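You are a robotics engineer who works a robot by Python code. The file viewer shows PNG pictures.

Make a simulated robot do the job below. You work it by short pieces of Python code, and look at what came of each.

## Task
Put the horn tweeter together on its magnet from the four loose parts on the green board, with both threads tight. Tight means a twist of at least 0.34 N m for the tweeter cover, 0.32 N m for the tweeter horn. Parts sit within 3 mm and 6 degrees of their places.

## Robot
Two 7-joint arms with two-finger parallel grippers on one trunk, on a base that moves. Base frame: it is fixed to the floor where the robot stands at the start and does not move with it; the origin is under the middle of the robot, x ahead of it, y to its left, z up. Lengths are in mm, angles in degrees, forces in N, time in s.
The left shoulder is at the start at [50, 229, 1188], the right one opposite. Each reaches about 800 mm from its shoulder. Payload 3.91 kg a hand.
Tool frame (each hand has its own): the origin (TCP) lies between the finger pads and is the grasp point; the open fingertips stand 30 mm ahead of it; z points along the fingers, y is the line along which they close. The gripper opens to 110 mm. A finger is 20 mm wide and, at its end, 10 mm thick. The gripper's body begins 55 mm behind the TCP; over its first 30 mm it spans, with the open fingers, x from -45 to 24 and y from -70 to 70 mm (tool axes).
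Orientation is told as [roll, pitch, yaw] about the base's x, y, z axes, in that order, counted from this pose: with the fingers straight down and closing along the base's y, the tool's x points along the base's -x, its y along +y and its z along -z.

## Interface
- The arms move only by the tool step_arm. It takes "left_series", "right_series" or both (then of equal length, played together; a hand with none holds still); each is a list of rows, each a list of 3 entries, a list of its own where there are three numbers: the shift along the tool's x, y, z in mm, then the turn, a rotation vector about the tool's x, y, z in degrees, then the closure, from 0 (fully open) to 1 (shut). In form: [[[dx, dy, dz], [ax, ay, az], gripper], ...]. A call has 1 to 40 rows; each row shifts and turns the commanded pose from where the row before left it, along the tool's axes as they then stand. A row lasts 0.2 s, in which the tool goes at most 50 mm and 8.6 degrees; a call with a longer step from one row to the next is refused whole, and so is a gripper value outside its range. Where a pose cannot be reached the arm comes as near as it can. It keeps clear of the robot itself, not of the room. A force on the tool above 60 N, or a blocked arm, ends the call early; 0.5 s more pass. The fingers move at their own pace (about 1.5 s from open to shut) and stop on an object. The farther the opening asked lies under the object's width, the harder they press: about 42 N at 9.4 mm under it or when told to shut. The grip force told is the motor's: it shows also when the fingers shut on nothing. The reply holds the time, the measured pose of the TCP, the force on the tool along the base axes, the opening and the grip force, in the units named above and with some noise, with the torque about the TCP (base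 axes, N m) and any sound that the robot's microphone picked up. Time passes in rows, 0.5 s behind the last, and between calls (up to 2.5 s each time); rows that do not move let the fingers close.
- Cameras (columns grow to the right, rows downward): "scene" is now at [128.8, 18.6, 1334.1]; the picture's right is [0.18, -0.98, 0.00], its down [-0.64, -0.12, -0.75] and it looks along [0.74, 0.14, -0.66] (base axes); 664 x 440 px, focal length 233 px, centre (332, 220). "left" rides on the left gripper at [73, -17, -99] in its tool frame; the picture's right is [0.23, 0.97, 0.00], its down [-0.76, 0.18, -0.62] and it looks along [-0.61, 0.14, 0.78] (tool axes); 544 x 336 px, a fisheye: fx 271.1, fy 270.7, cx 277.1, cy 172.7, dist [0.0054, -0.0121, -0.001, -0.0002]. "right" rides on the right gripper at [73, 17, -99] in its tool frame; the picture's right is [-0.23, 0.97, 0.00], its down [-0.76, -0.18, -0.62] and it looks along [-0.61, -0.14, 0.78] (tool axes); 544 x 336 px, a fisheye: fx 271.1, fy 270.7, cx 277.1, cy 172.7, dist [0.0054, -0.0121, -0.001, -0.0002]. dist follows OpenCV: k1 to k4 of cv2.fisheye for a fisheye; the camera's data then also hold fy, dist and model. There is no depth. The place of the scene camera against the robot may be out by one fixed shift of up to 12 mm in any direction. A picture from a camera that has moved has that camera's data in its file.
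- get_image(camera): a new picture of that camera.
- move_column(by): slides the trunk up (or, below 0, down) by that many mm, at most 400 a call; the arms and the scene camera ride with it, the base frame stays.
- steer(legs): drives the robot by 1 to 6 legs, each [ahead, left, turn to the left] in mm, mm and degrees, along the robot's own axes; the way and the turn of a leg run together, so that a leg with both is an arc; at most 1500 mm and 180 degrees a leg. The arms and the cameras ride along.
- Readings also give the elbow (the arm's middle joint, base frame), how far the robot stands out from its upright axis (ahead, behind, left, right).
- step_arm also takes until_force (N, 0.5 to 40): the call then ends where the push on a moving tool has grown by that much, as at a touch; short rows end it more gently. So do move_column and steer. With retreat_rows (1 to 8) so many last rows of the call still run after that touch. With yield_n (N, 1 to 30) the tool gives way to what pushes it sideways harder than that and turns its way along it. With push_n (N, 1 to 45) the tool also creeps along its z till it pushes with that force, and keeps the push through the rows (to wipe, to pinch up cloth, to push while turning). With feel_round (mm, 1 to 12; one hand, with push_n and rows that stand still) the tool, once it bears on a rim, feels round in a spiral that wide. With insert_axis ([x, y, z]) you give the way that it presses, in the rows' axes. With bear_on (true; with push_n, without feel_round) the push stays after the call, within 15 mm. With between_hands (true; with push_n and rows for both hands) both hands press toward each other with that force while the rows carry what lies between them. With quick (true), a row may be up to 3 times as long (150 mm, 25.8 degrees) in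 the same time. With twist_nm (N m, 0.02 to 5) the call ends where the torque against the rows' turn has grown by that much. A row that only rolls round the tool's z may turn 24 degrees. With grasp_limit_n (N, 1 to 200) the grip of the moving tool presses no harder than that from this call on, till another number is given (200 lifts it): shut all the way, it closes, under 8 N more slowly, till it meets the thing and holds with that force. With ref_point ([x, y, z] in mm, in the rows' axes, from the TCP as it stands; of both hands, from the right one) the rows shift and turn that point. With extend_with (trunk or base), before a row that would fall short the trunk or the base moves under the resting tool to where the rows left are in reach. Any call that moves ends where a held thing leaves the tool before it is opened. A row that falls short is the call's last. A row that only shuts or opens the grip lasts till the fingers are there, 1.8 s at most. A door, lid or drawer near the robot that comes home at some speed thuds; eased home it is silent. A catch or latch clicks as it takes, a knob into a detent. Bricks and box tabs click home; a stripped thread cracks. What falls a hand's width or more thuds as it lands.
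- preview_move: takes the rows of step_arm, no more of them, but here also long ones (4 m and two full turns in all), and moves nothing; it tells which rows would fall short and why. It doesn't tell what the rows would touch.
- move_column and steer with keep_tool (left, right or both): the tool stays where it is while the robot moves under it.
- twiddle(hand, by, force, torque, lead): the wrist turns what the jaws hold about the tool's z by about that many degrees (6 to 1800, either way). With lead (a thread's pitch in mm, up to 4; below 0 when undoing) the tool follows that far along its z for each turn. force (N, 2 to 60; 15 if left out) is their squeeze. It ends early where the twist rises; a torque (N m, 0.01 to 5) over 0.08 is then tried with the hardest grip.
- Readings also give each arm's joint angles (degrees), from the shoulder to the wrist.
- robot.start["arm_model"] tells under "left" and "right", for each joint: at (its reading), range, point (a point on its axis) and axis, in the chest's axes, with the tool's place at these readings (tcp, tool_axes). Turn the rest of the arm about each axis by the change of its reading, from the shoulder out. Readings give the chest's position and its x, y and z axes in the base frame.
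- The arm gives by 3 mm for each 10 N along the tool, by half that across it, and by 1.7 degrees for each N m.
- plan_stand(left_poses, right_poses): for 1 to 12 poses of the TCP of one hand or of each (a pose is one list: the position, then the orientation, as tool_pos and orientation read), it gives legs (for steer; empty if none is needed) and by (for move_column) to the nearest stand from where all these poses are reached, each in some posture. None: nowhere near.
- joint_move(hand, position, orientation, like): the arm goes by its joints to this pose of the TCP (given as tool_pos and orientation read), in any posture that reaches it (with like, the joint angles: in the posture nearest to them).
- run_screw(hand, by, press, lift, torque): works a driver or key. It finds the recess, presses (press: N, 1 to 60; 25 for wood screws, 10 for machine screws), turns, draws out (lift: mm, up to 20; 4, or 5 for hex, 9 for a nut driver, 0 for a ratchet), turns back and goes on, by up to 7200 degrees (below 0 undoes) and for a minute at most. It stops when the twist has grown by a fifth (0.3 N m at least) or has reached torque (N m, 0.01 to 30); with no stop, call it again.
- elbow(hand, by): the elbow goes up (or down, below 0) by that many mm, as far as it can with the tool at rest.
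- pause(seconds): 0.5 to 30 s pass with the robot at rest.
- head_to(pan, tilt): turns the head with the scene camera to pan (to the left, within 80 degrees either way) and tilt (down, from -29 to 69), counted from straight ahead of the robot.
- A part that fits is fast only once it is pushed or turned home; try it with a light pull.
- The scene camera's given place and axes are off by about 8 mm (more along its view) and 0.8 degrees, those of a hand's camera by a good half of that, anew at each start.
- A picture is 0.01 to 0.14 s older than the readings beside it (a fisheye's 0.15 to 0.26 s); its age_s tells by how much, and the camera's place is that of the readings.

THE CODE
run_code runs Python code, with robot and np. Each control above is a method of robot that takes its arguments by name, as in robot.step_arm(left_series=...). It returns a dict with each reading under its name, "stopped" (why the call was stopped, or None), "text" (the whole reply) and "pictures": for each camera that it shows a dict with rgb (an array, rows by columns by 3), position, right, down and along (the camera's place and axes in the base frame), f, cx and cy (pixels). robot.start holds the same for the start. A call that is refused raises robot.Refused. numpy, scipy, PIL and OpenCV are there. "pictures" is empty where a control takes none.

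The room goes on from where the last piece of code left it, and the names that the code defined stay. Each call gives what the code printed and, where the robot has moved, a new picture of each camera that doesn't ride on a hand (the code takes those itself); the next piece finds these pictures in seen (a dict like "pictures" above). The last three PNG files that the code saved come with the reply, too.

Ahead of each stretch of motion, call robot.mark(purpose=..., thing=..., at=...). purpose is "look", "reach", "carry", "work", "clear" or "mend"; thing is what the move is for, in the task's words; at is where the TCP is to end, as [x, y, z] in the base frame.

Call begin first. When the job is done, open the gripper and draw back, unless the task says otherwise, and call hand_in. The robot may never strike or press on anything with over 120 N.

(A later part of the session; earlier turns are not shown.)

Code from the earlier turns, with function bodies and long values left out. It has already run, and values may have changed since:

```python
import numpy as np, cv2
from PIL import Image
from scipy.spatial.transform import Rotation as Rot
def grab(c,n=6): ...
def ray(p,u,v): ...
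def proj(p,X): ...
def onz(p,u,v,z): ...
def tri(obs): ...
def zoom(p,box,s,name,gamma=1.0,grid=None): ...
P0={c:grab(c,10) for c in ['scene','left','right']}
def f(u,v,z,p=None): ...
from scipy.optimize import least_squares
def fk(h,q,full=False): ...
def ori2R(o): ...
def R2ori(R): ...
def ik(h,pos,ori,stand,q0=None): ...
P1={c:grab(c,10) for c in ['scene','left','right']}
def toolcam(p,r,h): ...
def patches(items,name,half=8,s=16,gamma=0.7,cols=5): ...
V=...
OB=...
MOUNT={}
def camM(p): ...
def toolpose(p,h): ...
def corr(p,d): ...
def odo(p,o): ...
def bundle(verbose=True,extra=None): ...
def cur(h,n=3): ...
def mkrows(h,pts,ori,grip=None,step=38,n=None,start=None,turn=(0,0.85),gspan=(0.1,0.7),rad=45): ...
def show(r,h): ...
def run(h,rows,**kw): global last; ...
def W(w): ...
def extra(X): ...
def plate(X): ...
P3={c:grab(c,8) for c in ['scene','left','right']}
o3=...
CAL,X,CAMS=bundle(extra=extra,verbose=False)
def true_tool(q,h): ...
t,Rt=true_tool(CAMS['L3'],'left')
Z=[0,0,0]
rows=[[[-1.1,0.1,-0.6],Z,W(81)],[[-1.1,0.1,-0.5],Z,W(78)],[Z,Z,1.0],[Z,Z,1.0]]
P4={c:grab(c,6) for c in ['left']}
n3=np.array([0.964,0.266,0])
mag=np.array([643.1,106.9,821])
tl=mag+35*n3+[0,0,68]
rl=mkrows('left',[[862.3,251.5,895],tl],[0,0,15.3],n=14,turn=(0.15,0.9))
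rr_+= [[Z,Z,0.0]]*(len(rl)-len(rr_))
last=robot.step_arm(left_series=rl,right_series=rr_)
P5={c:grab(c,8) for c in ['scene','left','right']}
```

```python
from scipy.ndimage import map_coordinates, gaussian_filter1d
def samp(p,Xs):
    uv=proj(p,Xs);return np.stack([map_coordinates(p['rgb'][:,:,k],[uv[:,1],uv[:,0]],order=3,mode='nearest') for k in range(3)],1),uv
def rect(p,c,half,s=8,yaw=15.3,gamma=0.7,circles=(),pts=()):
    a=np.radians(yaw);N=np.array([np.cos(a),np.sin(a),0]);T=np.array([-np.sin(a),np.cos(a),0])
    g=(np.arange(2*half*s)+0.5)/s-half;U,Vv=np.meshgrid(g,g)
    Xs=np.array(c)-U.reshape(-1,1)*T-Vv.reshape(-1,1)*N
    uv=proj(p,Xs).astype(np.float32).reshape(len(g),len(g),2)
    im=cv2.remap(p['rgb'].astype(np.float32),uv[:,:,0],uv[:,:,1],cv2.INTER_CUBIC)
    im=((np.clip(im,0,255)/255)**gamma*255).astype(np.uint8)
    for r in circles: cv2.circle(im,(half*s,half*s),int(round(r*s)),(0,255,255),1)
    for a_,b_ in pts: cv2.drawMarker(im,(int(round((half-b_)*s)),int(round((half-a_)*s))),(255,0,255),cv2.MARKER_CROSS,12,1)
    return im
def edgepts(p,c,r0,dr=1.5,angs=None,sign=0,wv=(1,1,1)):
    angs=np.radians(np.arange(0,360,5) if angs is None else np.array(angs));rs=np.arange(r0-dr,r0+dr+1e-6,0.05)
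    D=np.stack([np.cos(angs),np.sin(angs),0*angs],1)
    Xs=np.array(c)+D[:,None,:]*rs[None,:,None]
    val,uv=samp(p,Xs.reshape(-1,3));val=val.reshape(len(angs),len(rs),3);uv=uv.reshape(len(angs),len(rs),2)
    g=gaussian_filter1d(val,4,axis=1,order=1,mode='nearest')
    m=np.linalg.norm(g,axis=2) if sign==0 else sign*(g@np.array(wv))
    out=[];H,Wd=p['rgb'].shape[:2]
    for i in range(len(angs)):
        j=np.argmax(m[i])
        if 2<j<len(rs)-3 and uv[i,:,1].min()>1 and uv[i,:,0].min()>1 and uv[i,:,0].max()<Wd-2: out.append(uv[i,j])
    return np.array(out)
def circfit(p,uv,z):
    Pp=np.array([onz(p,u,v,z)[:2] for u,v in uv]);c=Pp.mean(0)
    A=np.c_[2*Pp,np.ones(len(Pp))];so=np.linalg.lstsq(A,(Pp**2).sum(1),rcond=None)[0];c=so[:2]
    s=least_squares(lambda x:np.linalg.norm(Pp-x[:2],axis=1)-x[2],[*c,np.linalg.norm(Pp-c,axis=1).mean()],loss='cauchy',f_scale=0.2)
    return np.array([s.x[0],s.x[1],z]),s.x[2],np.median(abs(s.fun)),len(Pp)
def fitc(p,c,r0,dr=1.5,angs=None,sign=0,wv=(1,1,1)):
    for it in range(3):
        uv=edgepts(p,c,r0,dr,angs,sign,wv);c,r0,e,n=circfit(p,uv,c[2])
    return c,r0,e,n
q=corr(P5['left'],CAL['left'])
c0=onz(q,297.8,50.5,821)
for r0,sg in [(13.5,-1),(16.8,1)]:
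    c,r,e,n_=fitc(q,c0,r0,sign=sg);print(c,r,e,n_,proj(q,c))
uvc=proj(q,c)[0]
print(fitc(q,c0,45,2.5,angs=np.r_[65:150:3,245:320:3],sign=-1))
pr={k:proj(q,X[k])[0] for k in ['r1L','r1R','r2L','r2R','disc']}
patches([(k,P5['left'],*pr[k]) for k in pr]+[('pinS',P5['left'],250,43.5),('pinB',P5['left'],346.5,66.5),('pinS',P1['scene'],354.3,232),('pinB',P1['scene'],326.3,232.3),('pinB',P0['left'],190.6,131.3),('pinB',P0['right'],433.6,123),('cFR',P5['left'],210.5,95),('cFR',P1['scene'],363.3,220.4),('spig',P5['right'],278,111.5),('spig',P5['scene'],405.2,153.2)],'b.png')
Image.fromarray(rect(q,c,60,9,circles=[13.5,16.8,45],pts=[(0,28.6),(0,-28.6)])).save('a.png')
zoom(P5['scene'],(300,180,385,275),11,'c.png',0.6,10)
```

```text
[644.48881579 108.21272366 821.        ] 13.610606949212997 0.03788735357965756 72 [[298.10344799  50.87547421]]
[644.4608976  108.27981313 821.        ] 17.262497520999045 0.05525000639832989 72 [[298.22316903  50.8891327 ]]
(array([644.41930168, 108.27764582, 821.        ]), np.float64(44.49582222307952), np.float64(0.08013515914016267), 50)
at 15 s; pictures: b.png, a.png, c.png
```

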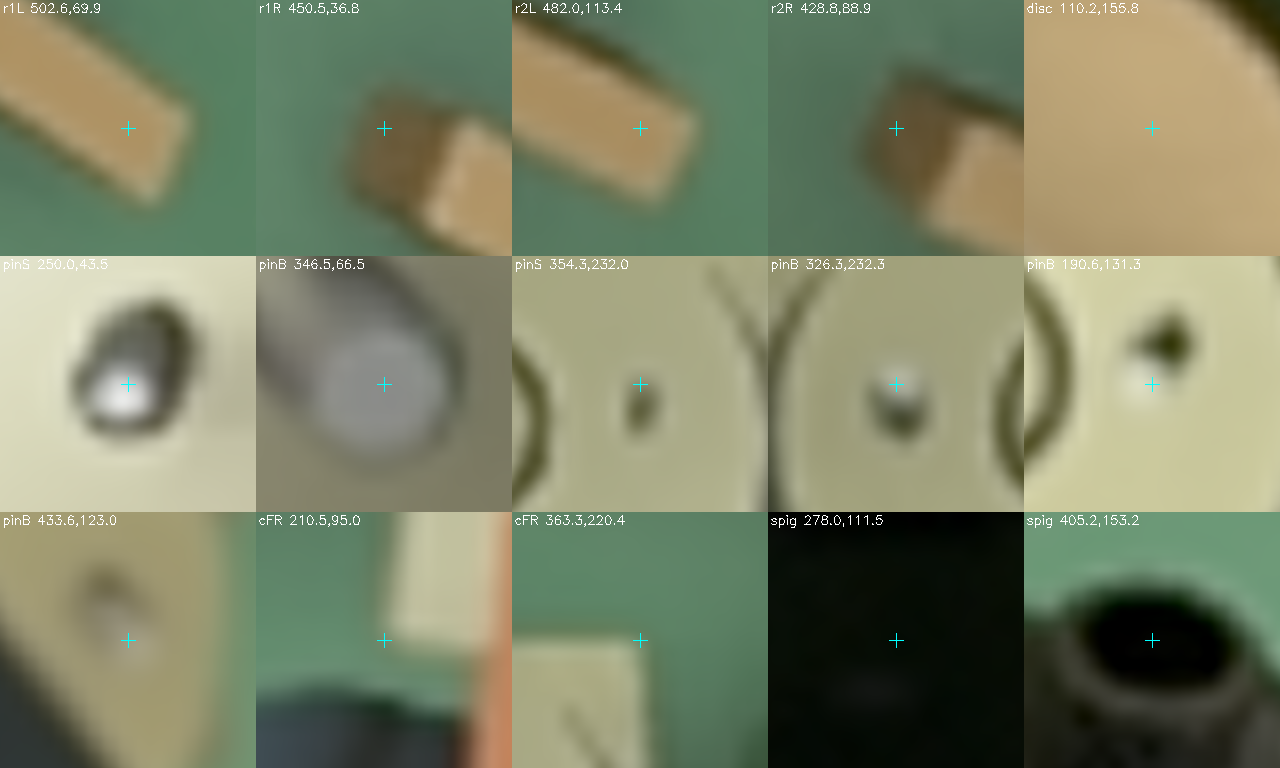

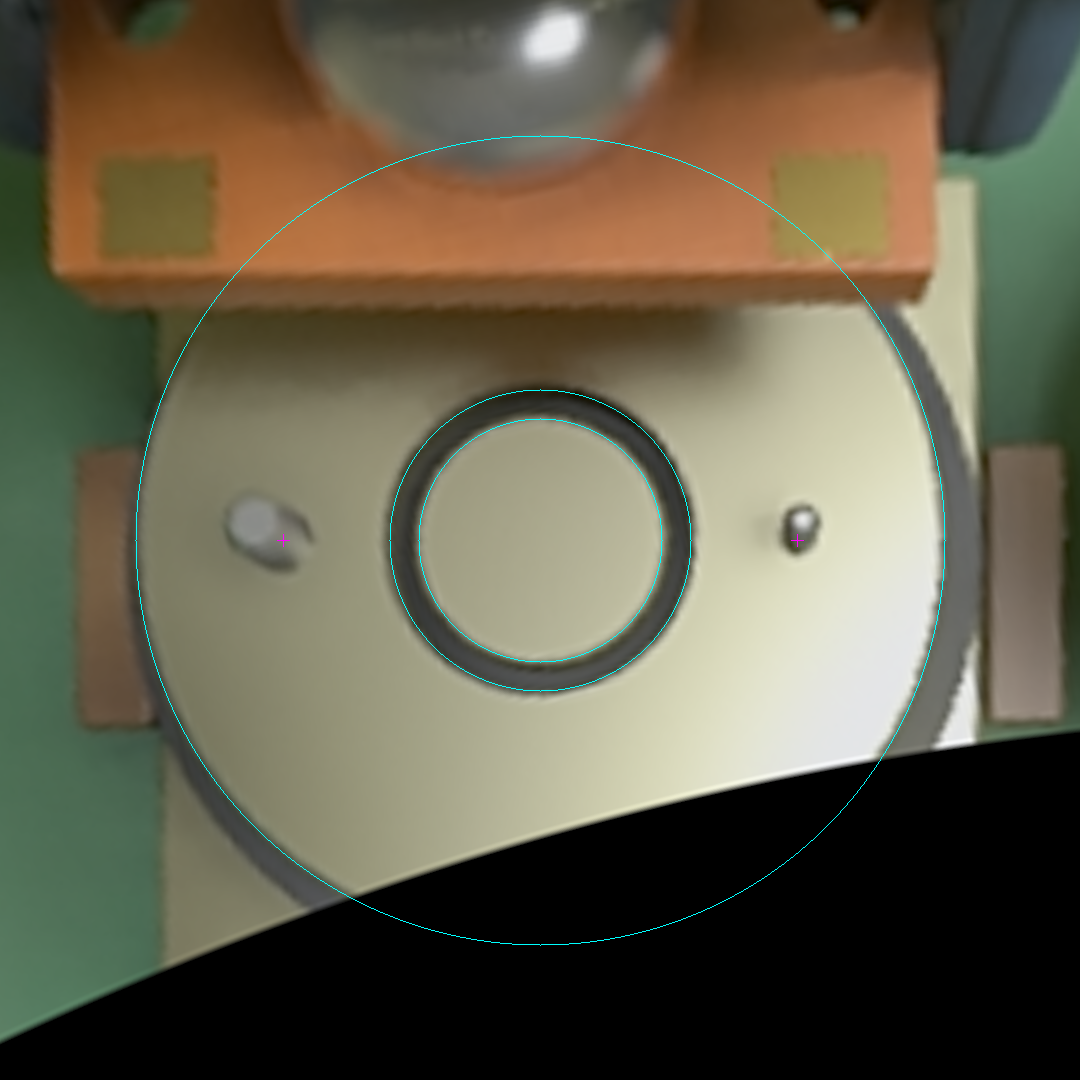

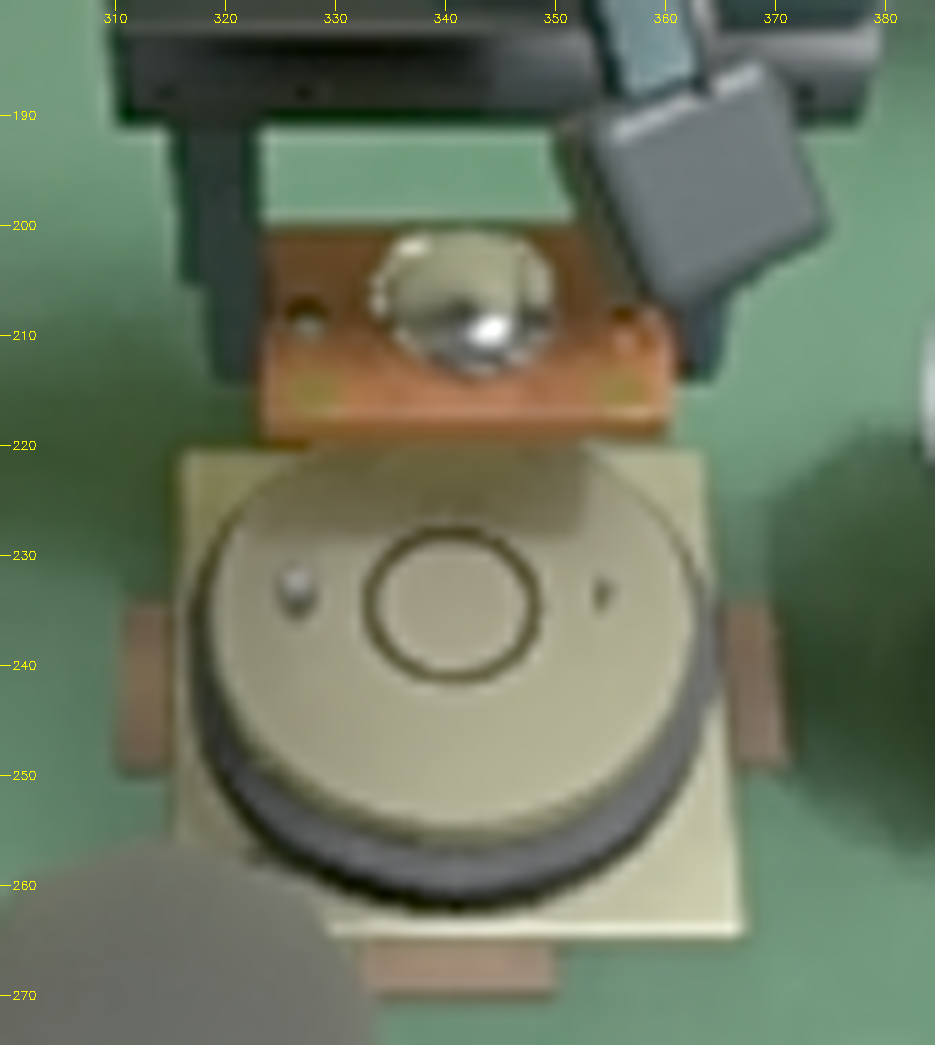

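```python
V['L5']=('left',P5['left'],1);V['R5']=('right',P5['right'],1);V['S5']=('scene',P5['scene'],1)
OB['r1L']['L5']=(505.5,72.0);OB['r1R']['L5']=(453.8,38.9);OB['r2L']['L5']=(484.5,115.6);OB['r2R']['L5']=(431.6,91.3)
cd,r,e,n_=fitc(q,onz(q,109.5,157,793),15,2,sign=-1,wv=(1,0,0));print(cd,r,e,n_,proj(q,cd));OB['disc']['L5']=tuple(proj(q,cd)[0])
OB['magc']['L5']=(298.15,50.9);OB['magc']['S5']=(340.6,234.6);OB['spig']['S5']=(405.5,153.3)
OB['pinB']={'L5':(346.2,66.9),'S1':(326.4,232.5),'L0':(190.2,131.2),'R0':(433.5,122.6)}
OB['pinS']={'L5':(249.6,43.7),'S1':(354.5,232.6)}
OB['cFR']={'L5':(210.6,95.3),'S1':(363.5,220.3),'S5':(363.5,220.5)}
OB['cNR']={'S1':(367,264.5),'S5':(367,264.6),'L0':(149.7,99.2)}
qr=corr(P5['right'],CAL['right'])
cs,r,e,n_=fitc(qr,onz(qr,278,111.5,854),11.5,2,sign=1);print(cs,r,e,n_,proj(qr,cs));OB['spig']['R5']=tuple(proj(qr,cs)[0])
h5={'dNR':(219.1,81.6),'dNL':(362.9,112.8),'dFR':(210.2,157.6),'dFL':(333.8,179.8),'dholeS':(227.5,125.1),'dholeB':(335,146.2),'dpadL':(344.1,117.7),'dpadR':(235.5,94.7)}
patches([(k,P5['left'],*h5[k]) for k in h5],'b.png',gamma=0.55,cols=4,half=10)
# held plate seen by scene and hand camera together
for k,uv in {'dNL':(323.3,217.5),'dNR':(361.2,217.5),'dholeB':(327.3,208.3),'dpadL':(328,215),'dpadR':(356.2,215)}.items():
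    OB['h'+k]={'L5':h5[k],'S5':uv}
def extra2(X):
    return np.r_[extra(X),(X['pinB'][2]-X['pinS'][2])/0.2,(np.linalg.norm(X['pinB']-X['pinS'])-np.linalg.norm(X['dholeB']-X['dholeS']))/0.1,((X['pinB']+X['pinS'])/2-X['magc'])[:2]/0.1,(np.linalg.norm(X['hdNL']-X['hdNR'])-np.linalg.norm(X['dNL']-X['dNR']))/0.1]
CAL,X,CAMS=bundle(extra=extra2);plate(X)
```

```text
[813.37978925  -4.10336802 793.        ] 15.196182503026373 0.11669593563494995 72 [[108.71974885 157.55003101]]
[882.47394908   9.01792534 854.        ] 11.619788355290261 0.0372080894314033 72 [[277.39884243 111.91921044]]
scene [ 6.92 -6.29 -4.75 -0.53 -0.11 -0.1 ] sd [1.26 1.23 0.82 0.11 0.12 0.09]
left [-2.2   1.31  6.23  0.2  -0.18  0.18] sd [0.27 0.31 0.41 0.11 0.08 0.08]
right [ 0.78  0.61  0.5  -0.22 -0.35  0.16] sd [0.38 0.41 0.49 0.12 0.1  0.08]
odo [-1.21  1.18 -0.11] cost 61.967772463250434
bNL [460.9 333.  787.8] [0.7 0.8 0.9] {'S0': [-0.3, 0.4], 'L0': [-0.0, -0.1], 'R0': [0.2, 0.4], 'S1': [0.2, 0.1]}
bNR [ 602.6 -179.1  787.8] [0.8 0.8 0.9] {'S0': [0.0, -0.2], 'L0': [-0.0, 0.1], 'R0': [-0.5, -0.2], 'S1': [-0.4, -0.1]}
bFL [936.4 465.3 787.8] [1.  0.8 0.9] {'S1': [0.0, -0.5], 'L1': [-0.1, 0.4], 'R1': [-0.0, -0.4], 'R0': [-0.2, -0.6]}
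bFR [1078.6  -48.6  787.8] [1.3 0.9 0.9] {'S0': [0.3, 0.3], 'S1': [-0.2, -0.3], 'L1': [-0.1, 0.0], 'R1': [0.2, 0.5], 'L2': [-0.1, -0.4]}
r1L [551.7 274.4 798. ] [0.6 0.7 0.8] {'S0': [0.1, -0.1], 'L0': [0.0, 0.1], 'R0': [-0.2, -0.1], 'S1': [-0.2, 0.2], 'L5': [-0.1, 0.1]}
r1R [570.4 206.4 797.9] [0.5 0.5 0.8] {'S0': [-0.0, -0.0], 'L0': [-0.2, -0.1], 'R0': [0.5, 0.2], 'S1': [-0.1, 0.2], 'L5': [-0.1, -0.0]}
r2L [597.7 287.3 798. ] [0.6 0.7 0.8] {'S0': [0.1, -0.0], 'L0': [0.0, 0.0], 'R0': [-0.3, -0.2], 'S1': [-0.2, 0.0], 'L5': [-0.0, 0.1]}
r2R [616.4 219.1 797.9] [0.5 0.6 0.8] {'S0': [-0.1, -0.0], 'L0': [-0.3, 0.1], 'R0': [0.5, -0.0], 'S1': [-0.1, 0.1], 'L5': [-0.1, -0.0]}
disc [809.3  -2.2 796. ] [0.7 0.5 1.1] {'S1': [0.2, 0.0], 'L1': [-0.4, -0.0], 'R1': [-0.2, 0.0], 'L5': [0.6, 0.0]}
spig [881.8   9.2 855.5] [0.7 0.4 0.9] {'S0': [-0.0, 0.1], 'S1': [0.3, 0.0], 'L1': [-0.0, 0.2], 'R1': [0.0, -0.1], 'S5': [0.1, 0.0], 'R5': [0.1, 0.0]}
magc [643.9 107.7 822.5] [0.4 0.4 1.1] {'S0': [-0.1, 0.1], 'S1': [0.0, 0.0], 'L5': [0.0, 0.1], 'S5': [0.1, 0.0]}
dholeS [866.9 222.3 801.3] [0.4 0.3 0.7] {'S1': [0.3, -0.0], 'L1': [0.3, 0.0], 'L2': [-0.2, 0.1], 'L3': [0.1, -0.1]}
dNR [846.3 211.5 801.2] [0.4 0.3 0.7] {'S1': [-0.1, -0.2], 'L1': [-0.2, 0.2], 'L2': [-0.3, -0.3], 'L3': [0.1, -0.1]}
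dNL [833.8 281.4 801.2] [0.4 0.4 0.7] {'S1': [0.2, -0.1], 'R1': [-0.5, 0.6], 'L2': [0.2, 0.3], 'L3': [0.3, -0.0]}
dFR [890.2 219.5 801.3] [0.5 0.3 0.7] {'S1': [-0.3, 0.1], 'L1': [0.4, -0.7], 'R1': [0.2, -0.3], 'L2': [-0.2, 0.4], 'L3': [0.0, 0.4]}
plugtop [830.1 385.2 800.5] [0.7 0.6 1. ] {'S1': [0.0, 0.4], 'L1': [-0.1, 0.1], 'R1': [0.1, 0.1]}
dFL [877.7 289.5 801.3] [0.5 0.4 0.7] {'L2': [0.1, -0.3], 'S1': [0.3, 0.3], 'L3': [-0.1, -0.1]}
dholeB [857.  278.2 801.3] [0.4 0.4 0.7] {'L2': [0.1, 0.2], 'S1': [0.0, 0.1], 'L3': [-0.1, -0.1]}
dpadL [840.3 273.9 801.3] [0.4 0.4 0.7] {'L2': [0.2, -0.1], 'R1': [0.1, 0.1], 'L3': [-0.2, 0.1]}
dpadR [849.9 221.  801.3] [0.4 0.3 0.7] {'L2': [0.1, -0.2], 'L1': [0.3, -0.4], 'L3': [-0.1, 0.2]}
pinB [636.4 135.1 831.1] [0.5 0.4 0.9] {'L5': [-0.1, -0.2], 'S1': [0.0, -0.2], 'L0': [0.4, -0.1], 'R0': [0.2, 0.2]}
pinS [651.3  80.3 831.1] [0.5 0.4 0.9] {'L5': [0.1, -0.1], 'S1': [0.6, -0.3]}
cFR [707.8  70.8 795.3] [1.7 0.4 3.3] {'L5': [-0.2, -0.0], 'S1': [-0.3, 0.1], 'S5': [-0.2, 0.0]}
cNR [606.9  43.4 793.7] [1.1 0.6 2.3] {'S1': [-0.1, 0.0], 'S5': [0.0, 0.1], 'L0': [0.0, 0.1]}
hdNL [647.3 143.5 865.6] [0.5 0.6 1.1] {'L5': [-0.0, -0.0], 'S5': [0.2, -0.1]}
hdNR [666.5  75.1 864.8] [1.  0.4 2.3] {'L5': [-0.0, -0.0], 'S5': [-0.2, -0.1]}
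hdholeB [671.2 143.  864.4] [0.9 1.  1.9] {'L5': [-0.0, -0.1], 'S5': [-0.1, -0.3]}
hdpadL [654.3 136.5 866.2] [0.7 0.8 1.7] {'L5': [0.0, 0.0], 'S5': [0.1, 0.1]}
hdpadR [668.7  84.8 865.9] [1.4 0.4 3. ] {'L5': [0.0, 0.0], 'S5': [0.1, 0.0]}
left [[-0.0, 0.0], [0.0, 0.1], [0.0, 0.5], [-0.0, 0.3], [0.1, -0.2], [0.2, 0.5]]
right [[-0.1, -0.6], [0.1, -0.1], [-0.6, 0.6], [-0.2, -1.0]]
c [861.99337977 250.48091382 801.25189683] len 71.04389052544653 44.58507218747366 yaw 10.170581697069645 10.372909576470782 holes [861.94707993 250.27844269 801.28768798] 56.79735546665809 10.128795594114802
at 15 s; pictures: b.png
```

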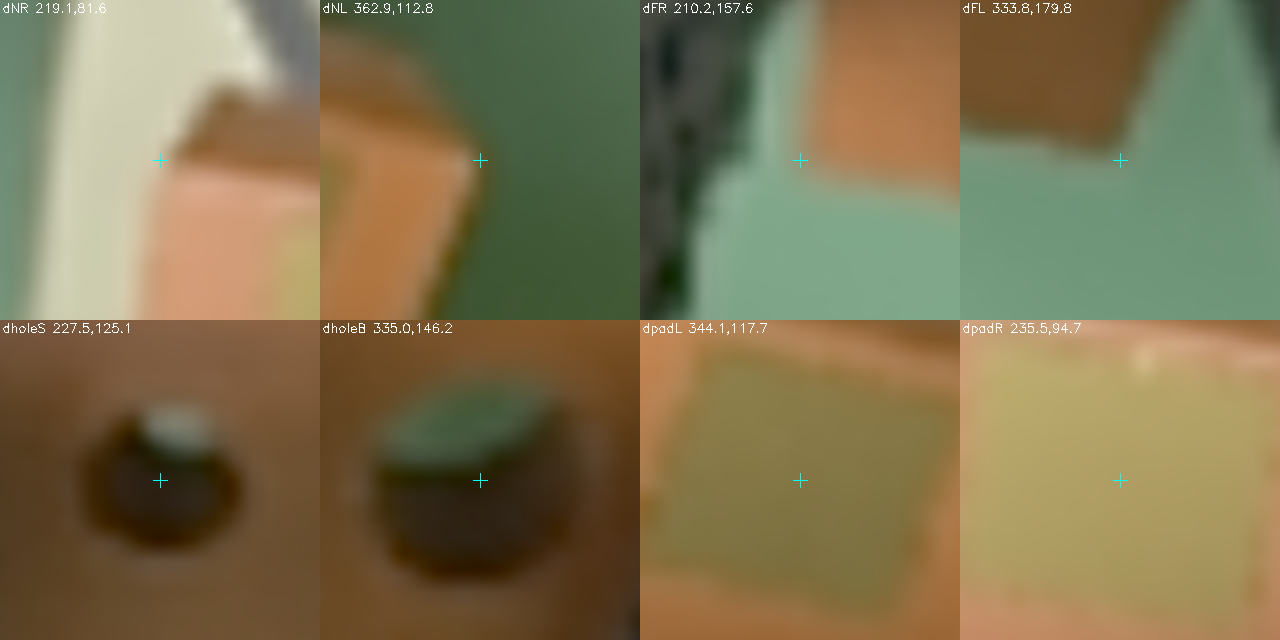

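```python
pk=['dNR','dNL','dFR','dFL','dholeS','dholeB','dpadL','dpadR']
pc=(X['dholeB']+X['dholeS'])/2;Rp=Rot.from_euler('z',10.15,degrees=True).as_matrix()
PM={k:Rp.T@(X[k]-pc) for k in pk}
def pnp_plate(q,obs,x0):
    def res(x):
        R=Rot.from_euler('xyz',x[3:],degrees=True).as_matrix()
        return np.r_[(proj(q,[x[:3]+R@PM[k] for k in obs])-np.array(list(obs.values()))).ravel()/0.25,x[3:5]/0.3]
    s=least_squares(res,x0);return s.x,np.abs(s.fun).max()
pp,e=pnp_plate(CAMS['L5'],h5,[678,115,865,0,0,15]);print(pp,e)
t,Rt=true_tool(CAMS['L5'],'left');print(t,R2ori(Rt));PLT=Rt.T@(pp[:3]-t);print('plate in tool',PLT)
MAG=X['magc'].copy();hh=X['pinB']-X['pinS'];MYAW=np.degrees(np.arctan2(-hh[0],hh[1]));print(MYAW)
cM,RM,e,n_=fitc(CAMS['L5'],MAG,44.2,2.5,angs=np.r_[65:150:3,245:320:3],sign=-1);print(cM,RM)
d=np.array([MAG[0],MAG[1],841.5])-pp[:3];print(d)
rows=mkrows('left',[t+d+[0,0,9],t+d],[0,0,R2ori(Rt)[2]+MYAW-pp[5]],n=5,start=(t,Rt))
run('left',rows)
P6={c:grab(c,6) for c in ['left','scene']}
print(t+d,cur('left')[0],R2ori(cur('left')[1]))
zoom(P6['left'],(130,0,430,200),4,'a.png',0.8,10)
zoom(P6['scene'],(300,180,385,275),11,'c.png',0.6,10)
```

```text
[678.20260478 115.09460928 865.40532227  -0.01789094   0.40873293  15.31720281] 1.4548295264488615
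[678.47675271 114.77819461 888.64184463] [ 0.13340268  0.03366332 15.27597349]
plate in tool [ 0.1674441   0.32336128 23.23744061]
15.249340771920581
[643.78083921 107.63473823 822.54799053] 43.82025109602099
[-34.32598201  -7.41674454 -23.90532227]
t 16.0 stopped None {'tool_pos': [644.8, 107.7, 863.3], 'orientation': [0.1, 0.0, 15.5], 'force': [0.8, 0.3, -0.6], 'ft_torque': [0.03, -0.02, -0.03], 'grip_width': 69.1, 'grasp_force': 20.6, 'joint angles': [84.1, 12.5, -92.4, 106.9, -96.6, 88.3, -85.0], 'elbow': [571.1, 400.0, 1065.3]}
  > left joints allow a turn about the tool's z of: [80.0, -260.0]
  > chest position: [300.2, 40.1, 1097.9]
[644.1507707  107.36145007 864.73652235] [643.45413554 107.19114035 864.00413168] [ 0.05339017  0.08792417 15.30715711]
at 16 s; pictures: scene, a.png, c.png
```

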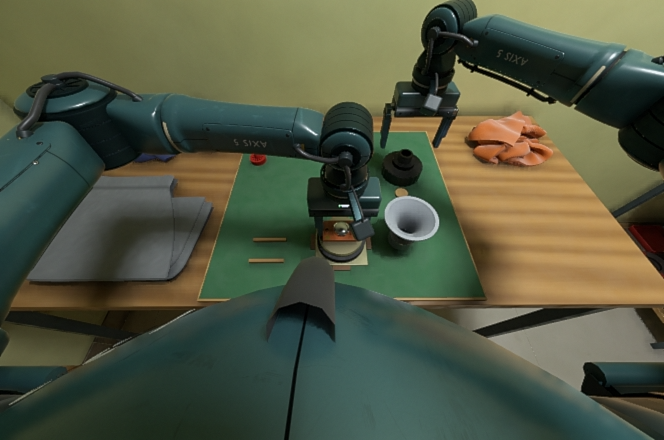

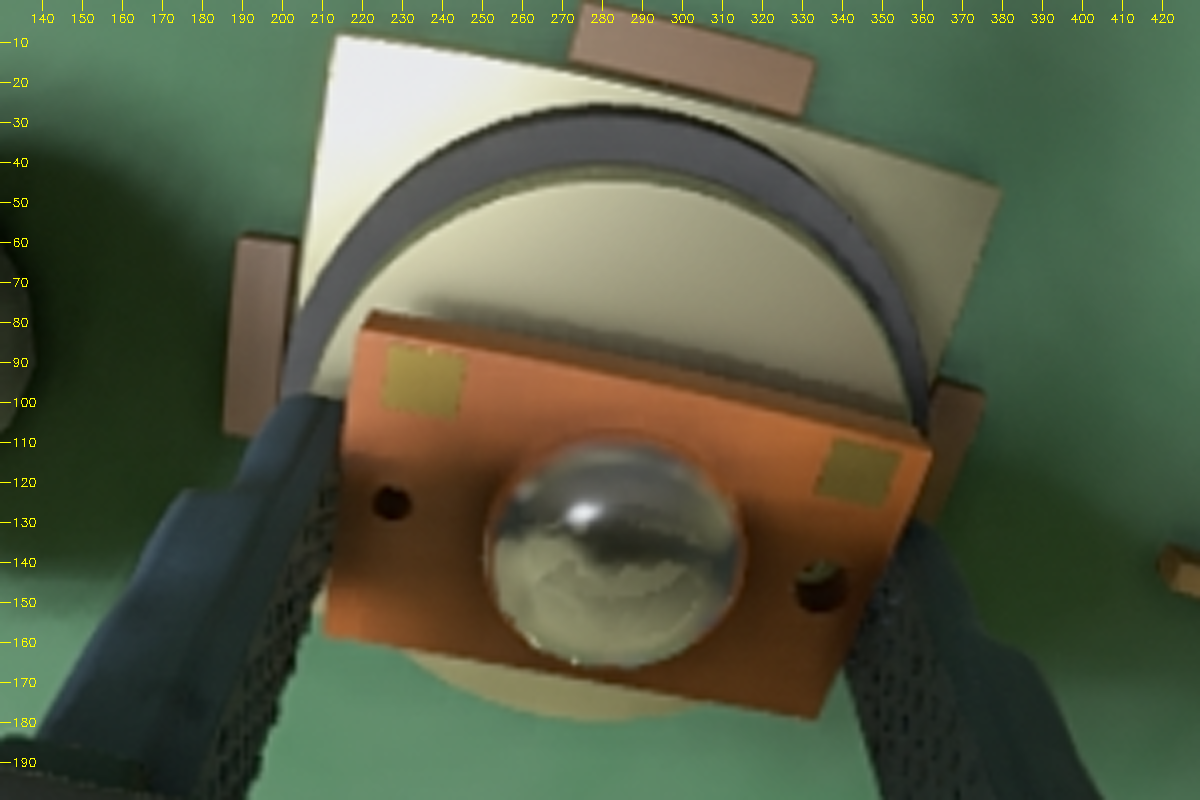

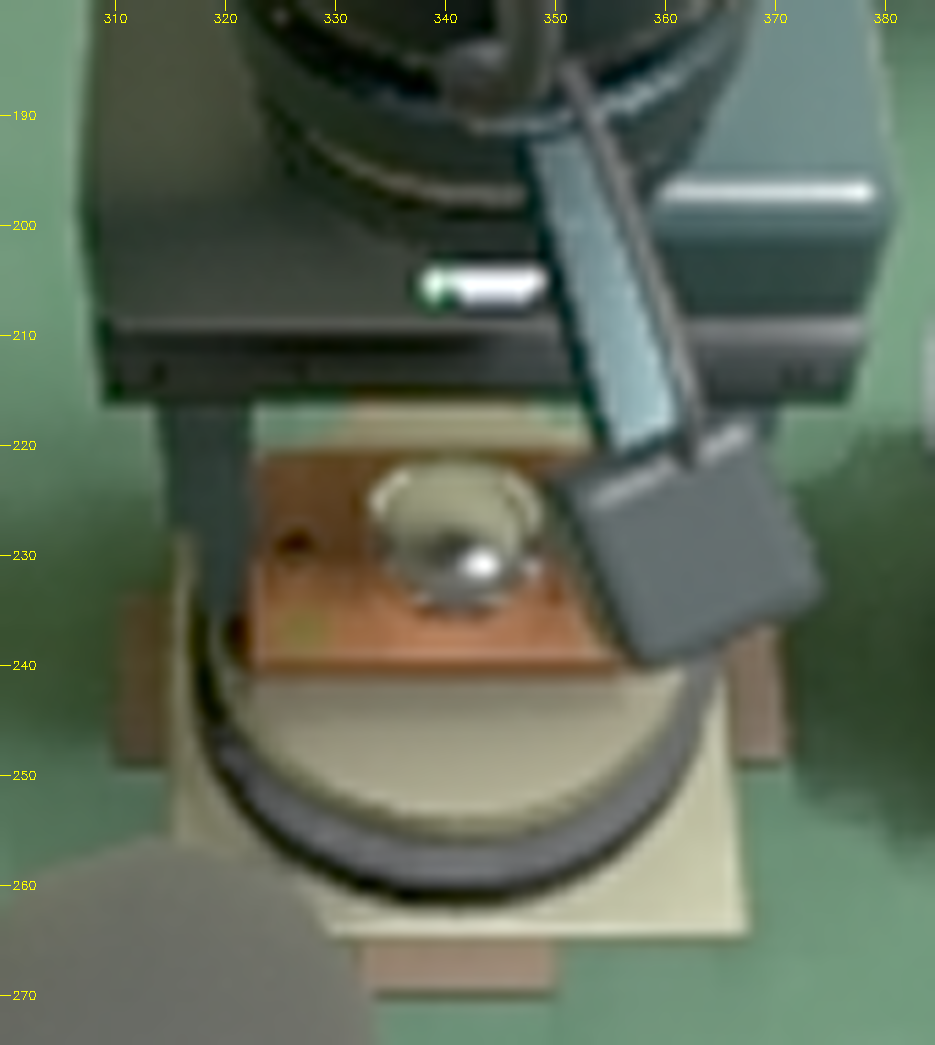

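```python
q=corr(P6['left'],CAL['left'])
pp6,e=pnp_plate(q,h5,[644,107,841,0,0,15]);print(pp6)
for z in [821.5,822,822.5,823,823.5]:
    c=np.array([MAG[0],MAG[1],z])
    uv=np.vstack([edgepts(q,c,43.9,1.2,np.r_[135:265:3],sign=-1),edgepts(q,c,43.9,1.5,np.r_[-15:30:2],sign=-1,wv=(1,-0.6,0))])
    print(circfit(q,uv,z))
a=onz(q,213.4,7.8,794.5);b=onz(q,380,46.5,794.5);print(a,b,(a+b)/2,np.linalg.norm(a-b),np.degrees(np.arctan2(-(b-a)[0],(b-a)[1])))
Image.fromarray(rect(q,MAG,60,9,circles=[43.82])).save('a.png')
zoom(P6['left'],(320,132,350,160),25,'b.png',0.45,10)
print(proj(q,X['pinB']))
```

```text
[643.16494753 107.46949239 840.75645798  -0.05813355   0.43234688  15.36309846]
(array([644.66692862, 107.97622426, 821.5       ]), np.float64(43.83507783222819), np.float64(0.06884181034631354), 67)
(array([644.4584071 , 107.85198191, 822.        ]), np.float64(43.67245391630187), np.float64(0.07706302691923383), 67)
(array([644.24097398, 107.71395174, 822.5       ]), np.float64(43.51329958662152), np.float64(0.08765426560650269), 67)
(array([644.02738765, 107.56402366, 823.        ]), np.float64(43.349211128607706), np.float64(0.08406175598432242), 67)
(array([643.80907338, 107.43492949, 823.5       ]), np.float64(43.190957225746644), np.float64(0.0867054706360193), 67)
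[607.71276402  43.22790525 794.5       ] [579.28838387 142.75385888 794.5       ] [593.50057394  92.99088206 794.5       ] 103.5053662036761 15.939218224752167
[[331.61692432 137.99461401]]
at 16 s; pictures: a.png, b.png
```

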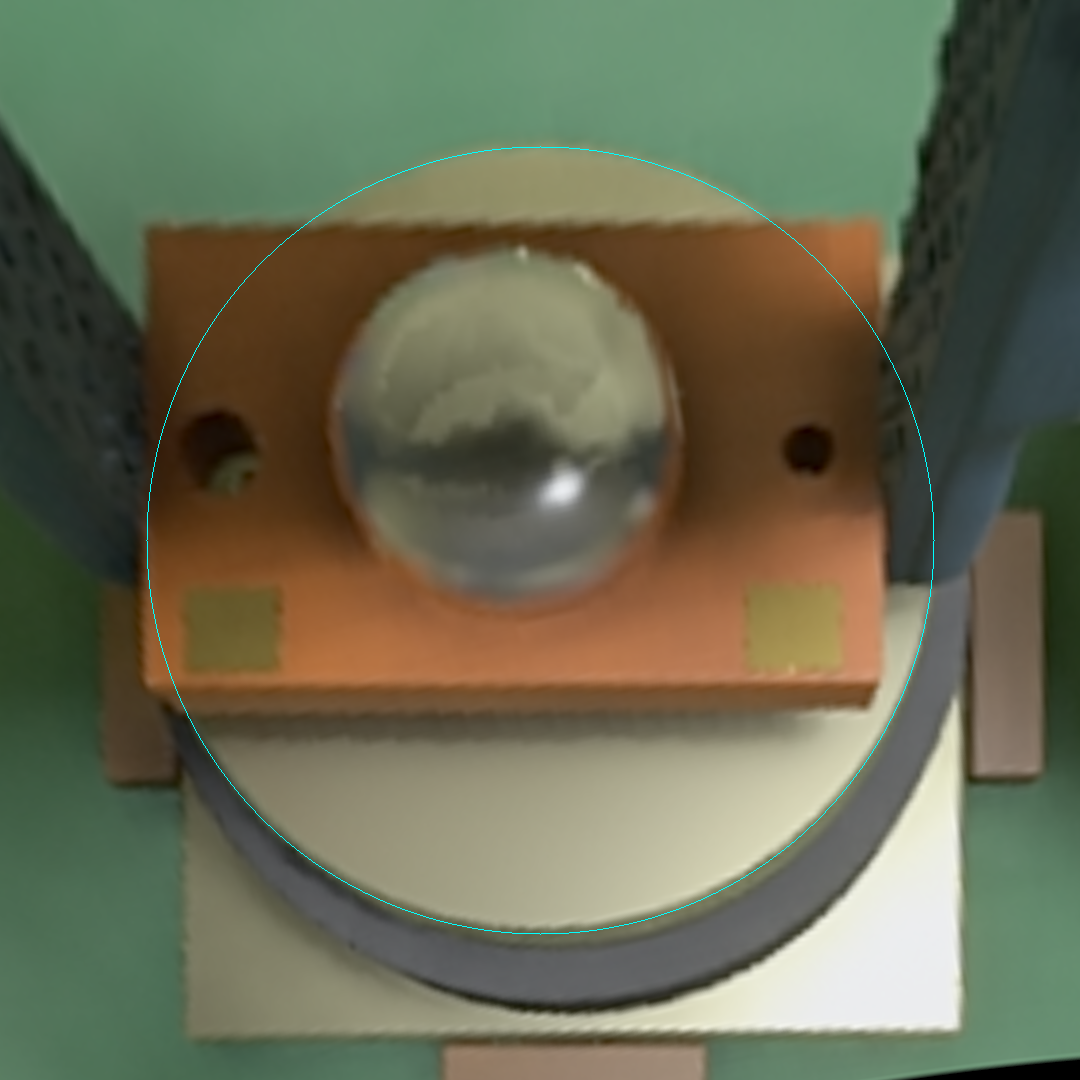

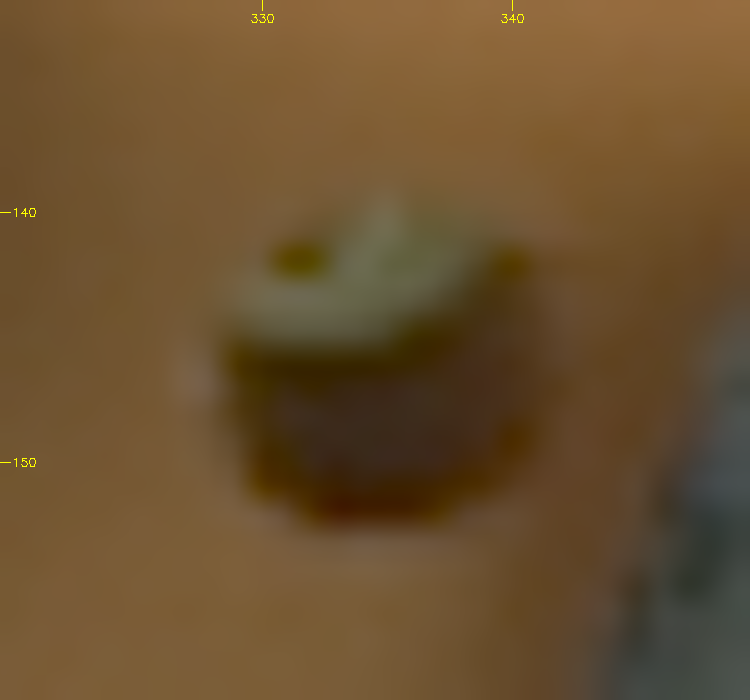

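```python
rows=[[[-1.1,0.05,0.5],[0,0,-0.15],1.0],[[0,0,1.5],Z,1.0]]+[[[0,0,1.5],Z,1.0]]*8
run('left',rows,until_force=4)
P7={c:grab(c,6) for c in ['left']}
print(cur('left')[0],R2ori(cur('left')[1]))
zoom(P7['left'],(130,0,430,200),4,'a.png',0.7,10)
```

```text
t 18.1 stopped stopped in row 8 (left hand): the force on the tool changed by as much as was asked; the commanded pose now lies on the row's line, as far along as the tool got {'tool_pos': [644.3, 107.4, 856.0], 'orientation': [0.1, 0.0, 15.4], 'force': [-0.1, 0.1, 0.3], 'ft_torque': [-0.02, 0.02, 0.01], 'grip_width': 69.1, 'grasp_force': 20.4, 'joint angles': [83.4, 12.5, -93.1, 106.7, -97.5, 87.6, -85.2], 'elbow': [572.4, 399.1, 1061.9]}
  > left joints allow a turn about the tool's z of: [80.0, -260.0]
  > chest position: [300.2, 40.1, 1097.9]
  > stopped in row 8 (left hand): the force on the tool changed by as much as was asked; the commanded pose now lies on the row's line, as far along as the tool got
[643.83742637 108.23862803 855.47612728] [ 0.02370474  0.02430435 15.36642833]
at 18 s; pictures: scene, a.png
```

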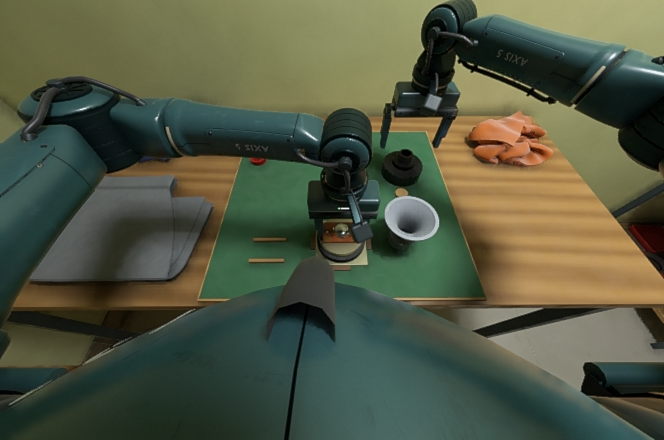

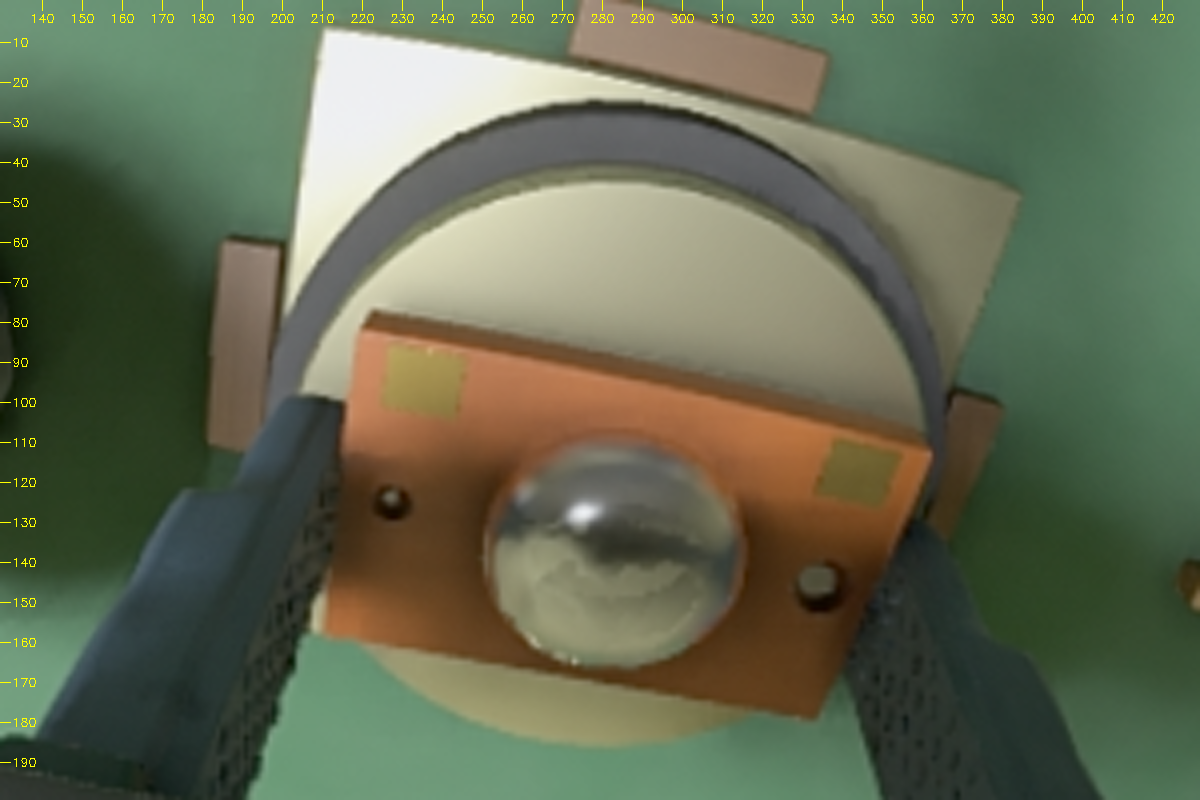

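```python
def magfit(p,angs1=np.r_[135:265:3],angs2=np.r_[-15:30:2],zs=(821.5,822.5,823.5,824.5),h='left'):
    q=corr(p,CAL[h])
    for z in zs:
        c=np.array([MAG[0],MAG[1],z])
        for it in range(2):
            uv=np.vstack([edgepts(q,c,43.6,1.3,angs1,sign=-1),edgepts(q,c,43.6,1.8,angs2,sign=-1,wv=(1,-0.6,0))])
            o=circfit(q,uv,z);c=o[0]
        print(o)
    return q
q=magfit(P7['left']);print(pnp_plate(q,h5,[644,107,833,0,0,15]))
for z in [828,829,830,831,832]: print(z,proj(q,[[*X['pinB'][:2],z],[*X['pinS'][:2],z]]).ravel())
patches([('B',P7['left'],335,146.2),('S',P7['left'],227.5,125.1)],'b.png',half=12,s=20,gamma=0.5,cols=2)
```

```text
(array([643.59407296, 108.26094287, 821.5       ]), np.float64(43.744372508972276), np.float64(0.09220570610617784), 67)
(array([643.12460397, 107.99663915, 822.5       ]), np.float64(43.40166246137525), np.float64(0.09572208824729955), 67)
(array([642.66556842, 107.69769863, 823.5       ]), np.float64(43.060941374292845), np.float64(0.10109010147679243), 67)
(array([642.23744424, 107.4466378 , 824.5       ]), np.float64(42.75938722562138), np.float64(0.05422033105165269), 67)
(array([643.58734041, 108.5122964 , 832.21727897,  -0.07031644,   0.39575344,  15.42667074]), np.float64(1.3646348948570903))
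828 [332.14991292 141.81420391 227.04541029 120.67910409]
829 [332.45875797 142.79660731 226.74005087 121.57850638]
830 [332.77055274 143.7903693  226.43135676 122.48936548]
831 [333.08532906 144.79565867 226.11928178 123.41187859]
832 [333.40311891 145.81264682 225.80377918 124.34624679]
at 18 s; pictures: b.png
```

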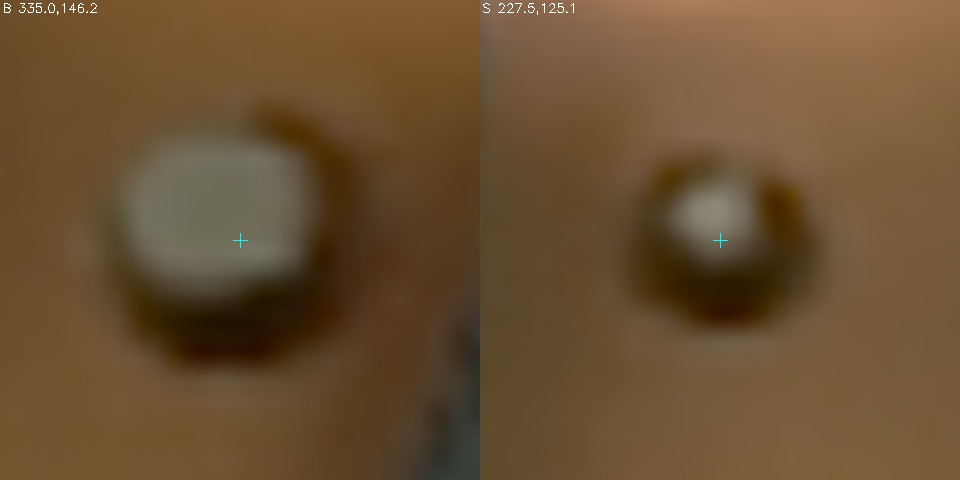

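```python
robot.mark(purpose='work',thing='tweeter diaphragm',at=[644,108,852])
rows=[[[0,0,0.8],Z,1.0]]*8+[[Z,Z,1.0]]*3
run('left',rows,until_force=12)
P8={c:grab(c,6) for c in ['left']}
print(cur('left')[0],R2ori(cur('left')[1]))
q=magfit(P8['left']);print(pnp_plate(q,h5,[644,107,833,0,0,15]))
zoom(P8['left'],(130,0,430,200),4,'a.png',0.7,10)
patches([('B',P8['left'],335,146.2),('S',P8['left'],227.5,125.1),('NR',P8['left'],*h5['dNR']),('FL',P8['left'],*h5['dFL'])],'b.png',half=12,s=13,gamma=0.5,cols=4)
```

```text
t 20.3 stopped stopped in row 9 (left hand): the force on the tool changed by as much as was asked; the commanded pose now lies on the row's line, as far along as the tool got {'tool_pos': [644.4, 107.5, 856.0], 'orientation': [0.1, -0.1, 15.5], 'force': [-0.3, 0.9, 1.5], 'ft_torque': [-0.03, -0.03, 0.03], 'grip_width': 69.1, 'grasp_force': 21.3, 'joint angles': [83.4, 12.6, -93.1, 106.7, -97.5, 87.6, -85.2], 'elbow': [572.4, 399.1, 1061.9]}
  > left joints allow a turn about the tool's z of: [80.0, -260.0]
  > chest position: [300.1, 40.1, 1097.7]
  > stopped in row 9 (left hand): the force on the tool changed by as much as was asked; the commanded pose now lies on the row's line, as far along as the tool got
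[644.09194588 108.37740807 855.42609926] [ 0.00268354 -0.01988214 15.41313582]
(array([643.59613566, 108.17711759, 821.5       ]), np.float64(43.67043167556004), np.float64(0.10377205438151549), 67)
(array([643.13573109, 107.91564542, 822.5       ]), np.float64(43.33531737741808), np.float64(0.10467251900525554), 67)
(array([642.67071814, 107.63769301, 823.5       ]), np.float64(42.99772981482214), np.float64(0.10174820714127719), 67)
(array([642.25500889, 107.4381675 , 824.5       ]), np.float64(42.72727286772114), np.float64(0.056361338385023885), 67)
(array([643.8630789 , 108.65114493, 832.17127637,  -0.08431386,   0.37481485,  15.47766851]), np.float64(1.3193477496314472))
at 20 s; pictures: scene, a.png, b.png
```

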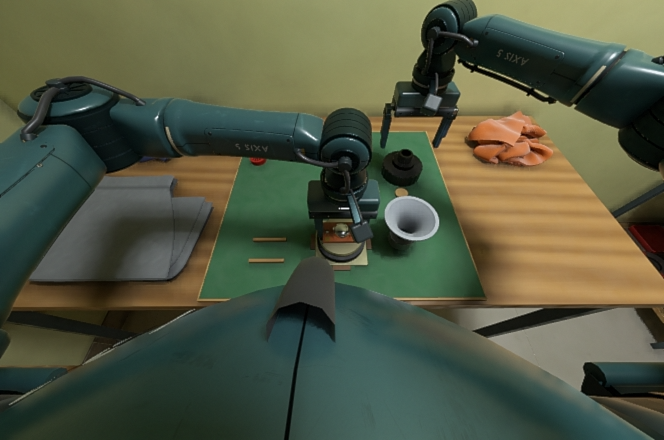

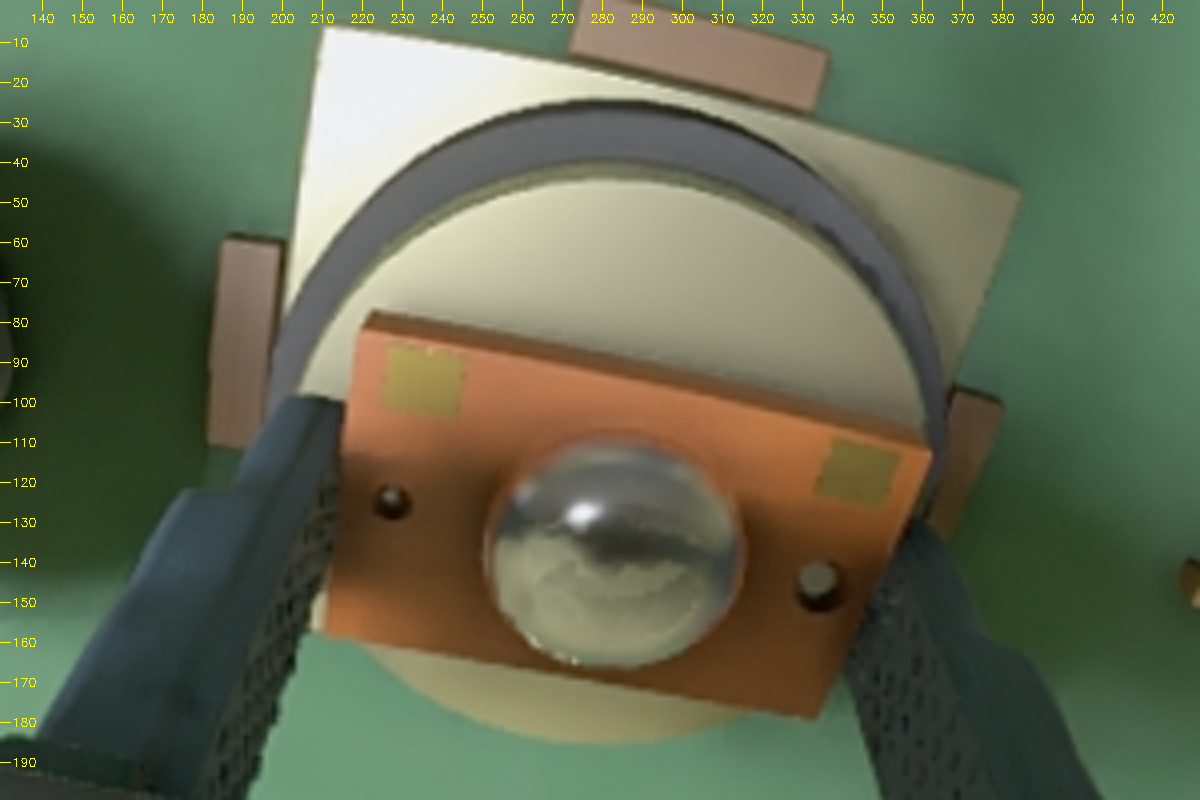

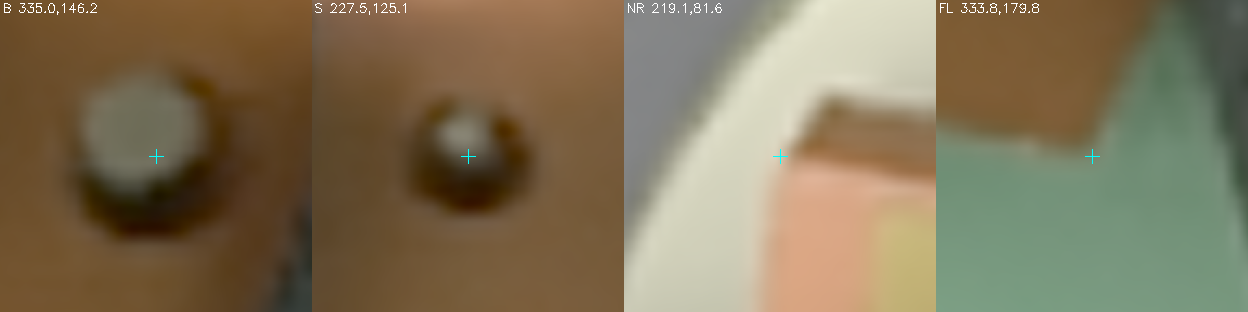

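```python
robot.mark(purpose='clear',thing='tweeter diaphragm',at=[644,108,856])
run('left',[[Z,Z,W(79)]])
P9={c:grab(c,6) for c in ['left','scene']}
print(cur('left')[0],R2ori(cur('left')[1]))
q=magfit(P9['left'])
zoom(P9['left'],(130,0,430,200),4,'a.png',0.7,10)
patches([('B',P9['left'],335,146.2),('S',P9['left'],227.5,125.1),('NR',P9['left'],*h5['dNR']),('FL',P9['left'],*h5['dFL'])],'b.png',half=12,s=13,gamma=0.5,cols=4)
```

```text
t 20.9 stopped None {'tool_pos': [644.3, 107.5, 856.0], 'orientation': [0.1, 0.0, 15.5], 'force': [0.1, -1.0, -1.2], 'mean force': [0.04, -0.25, -0.02], 'ft_torque': [0.03, 0.03, -0.01], 'grip_width': 78.7, 'grasp_force': 0.1, 'joint angles': [83.4, 12.6, -93.1, 106.7, -97.5, 87.6, -85.2], 'elbow': [571.2, 399.4, 1062.7]}
  > left joints allow a turn about the tool's z of: [80.0, -260.0]
  > chest position: [300.2, 40.1, 1097.9]
[643.9468506  108.34111006 855.38324419] [-0.0088286   0.01111284 15.41076553]
(array([643.58400567, 108.26806392, 821.5       ]), np.float64(43.69117899069702), np.float64(0.11330510080499323), 67)
(array([643.10822376, 108.01085755, 822.5       ]), np.float64(43.36620494500847), np.float64(0.11810323848196447), 67)
(array([642.64634026, 107.73846652, 823.5       ]), np.float64(43.02264674624363), np.float64(0.11323388155097547), 67)
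(array([642.22243433, 107.53341834, 824.5       ]), np.float64(42.75849266609906), np.float64(0.0658156978221669), 67)
at 21 s; pictures: scene, a.png, b.png
```

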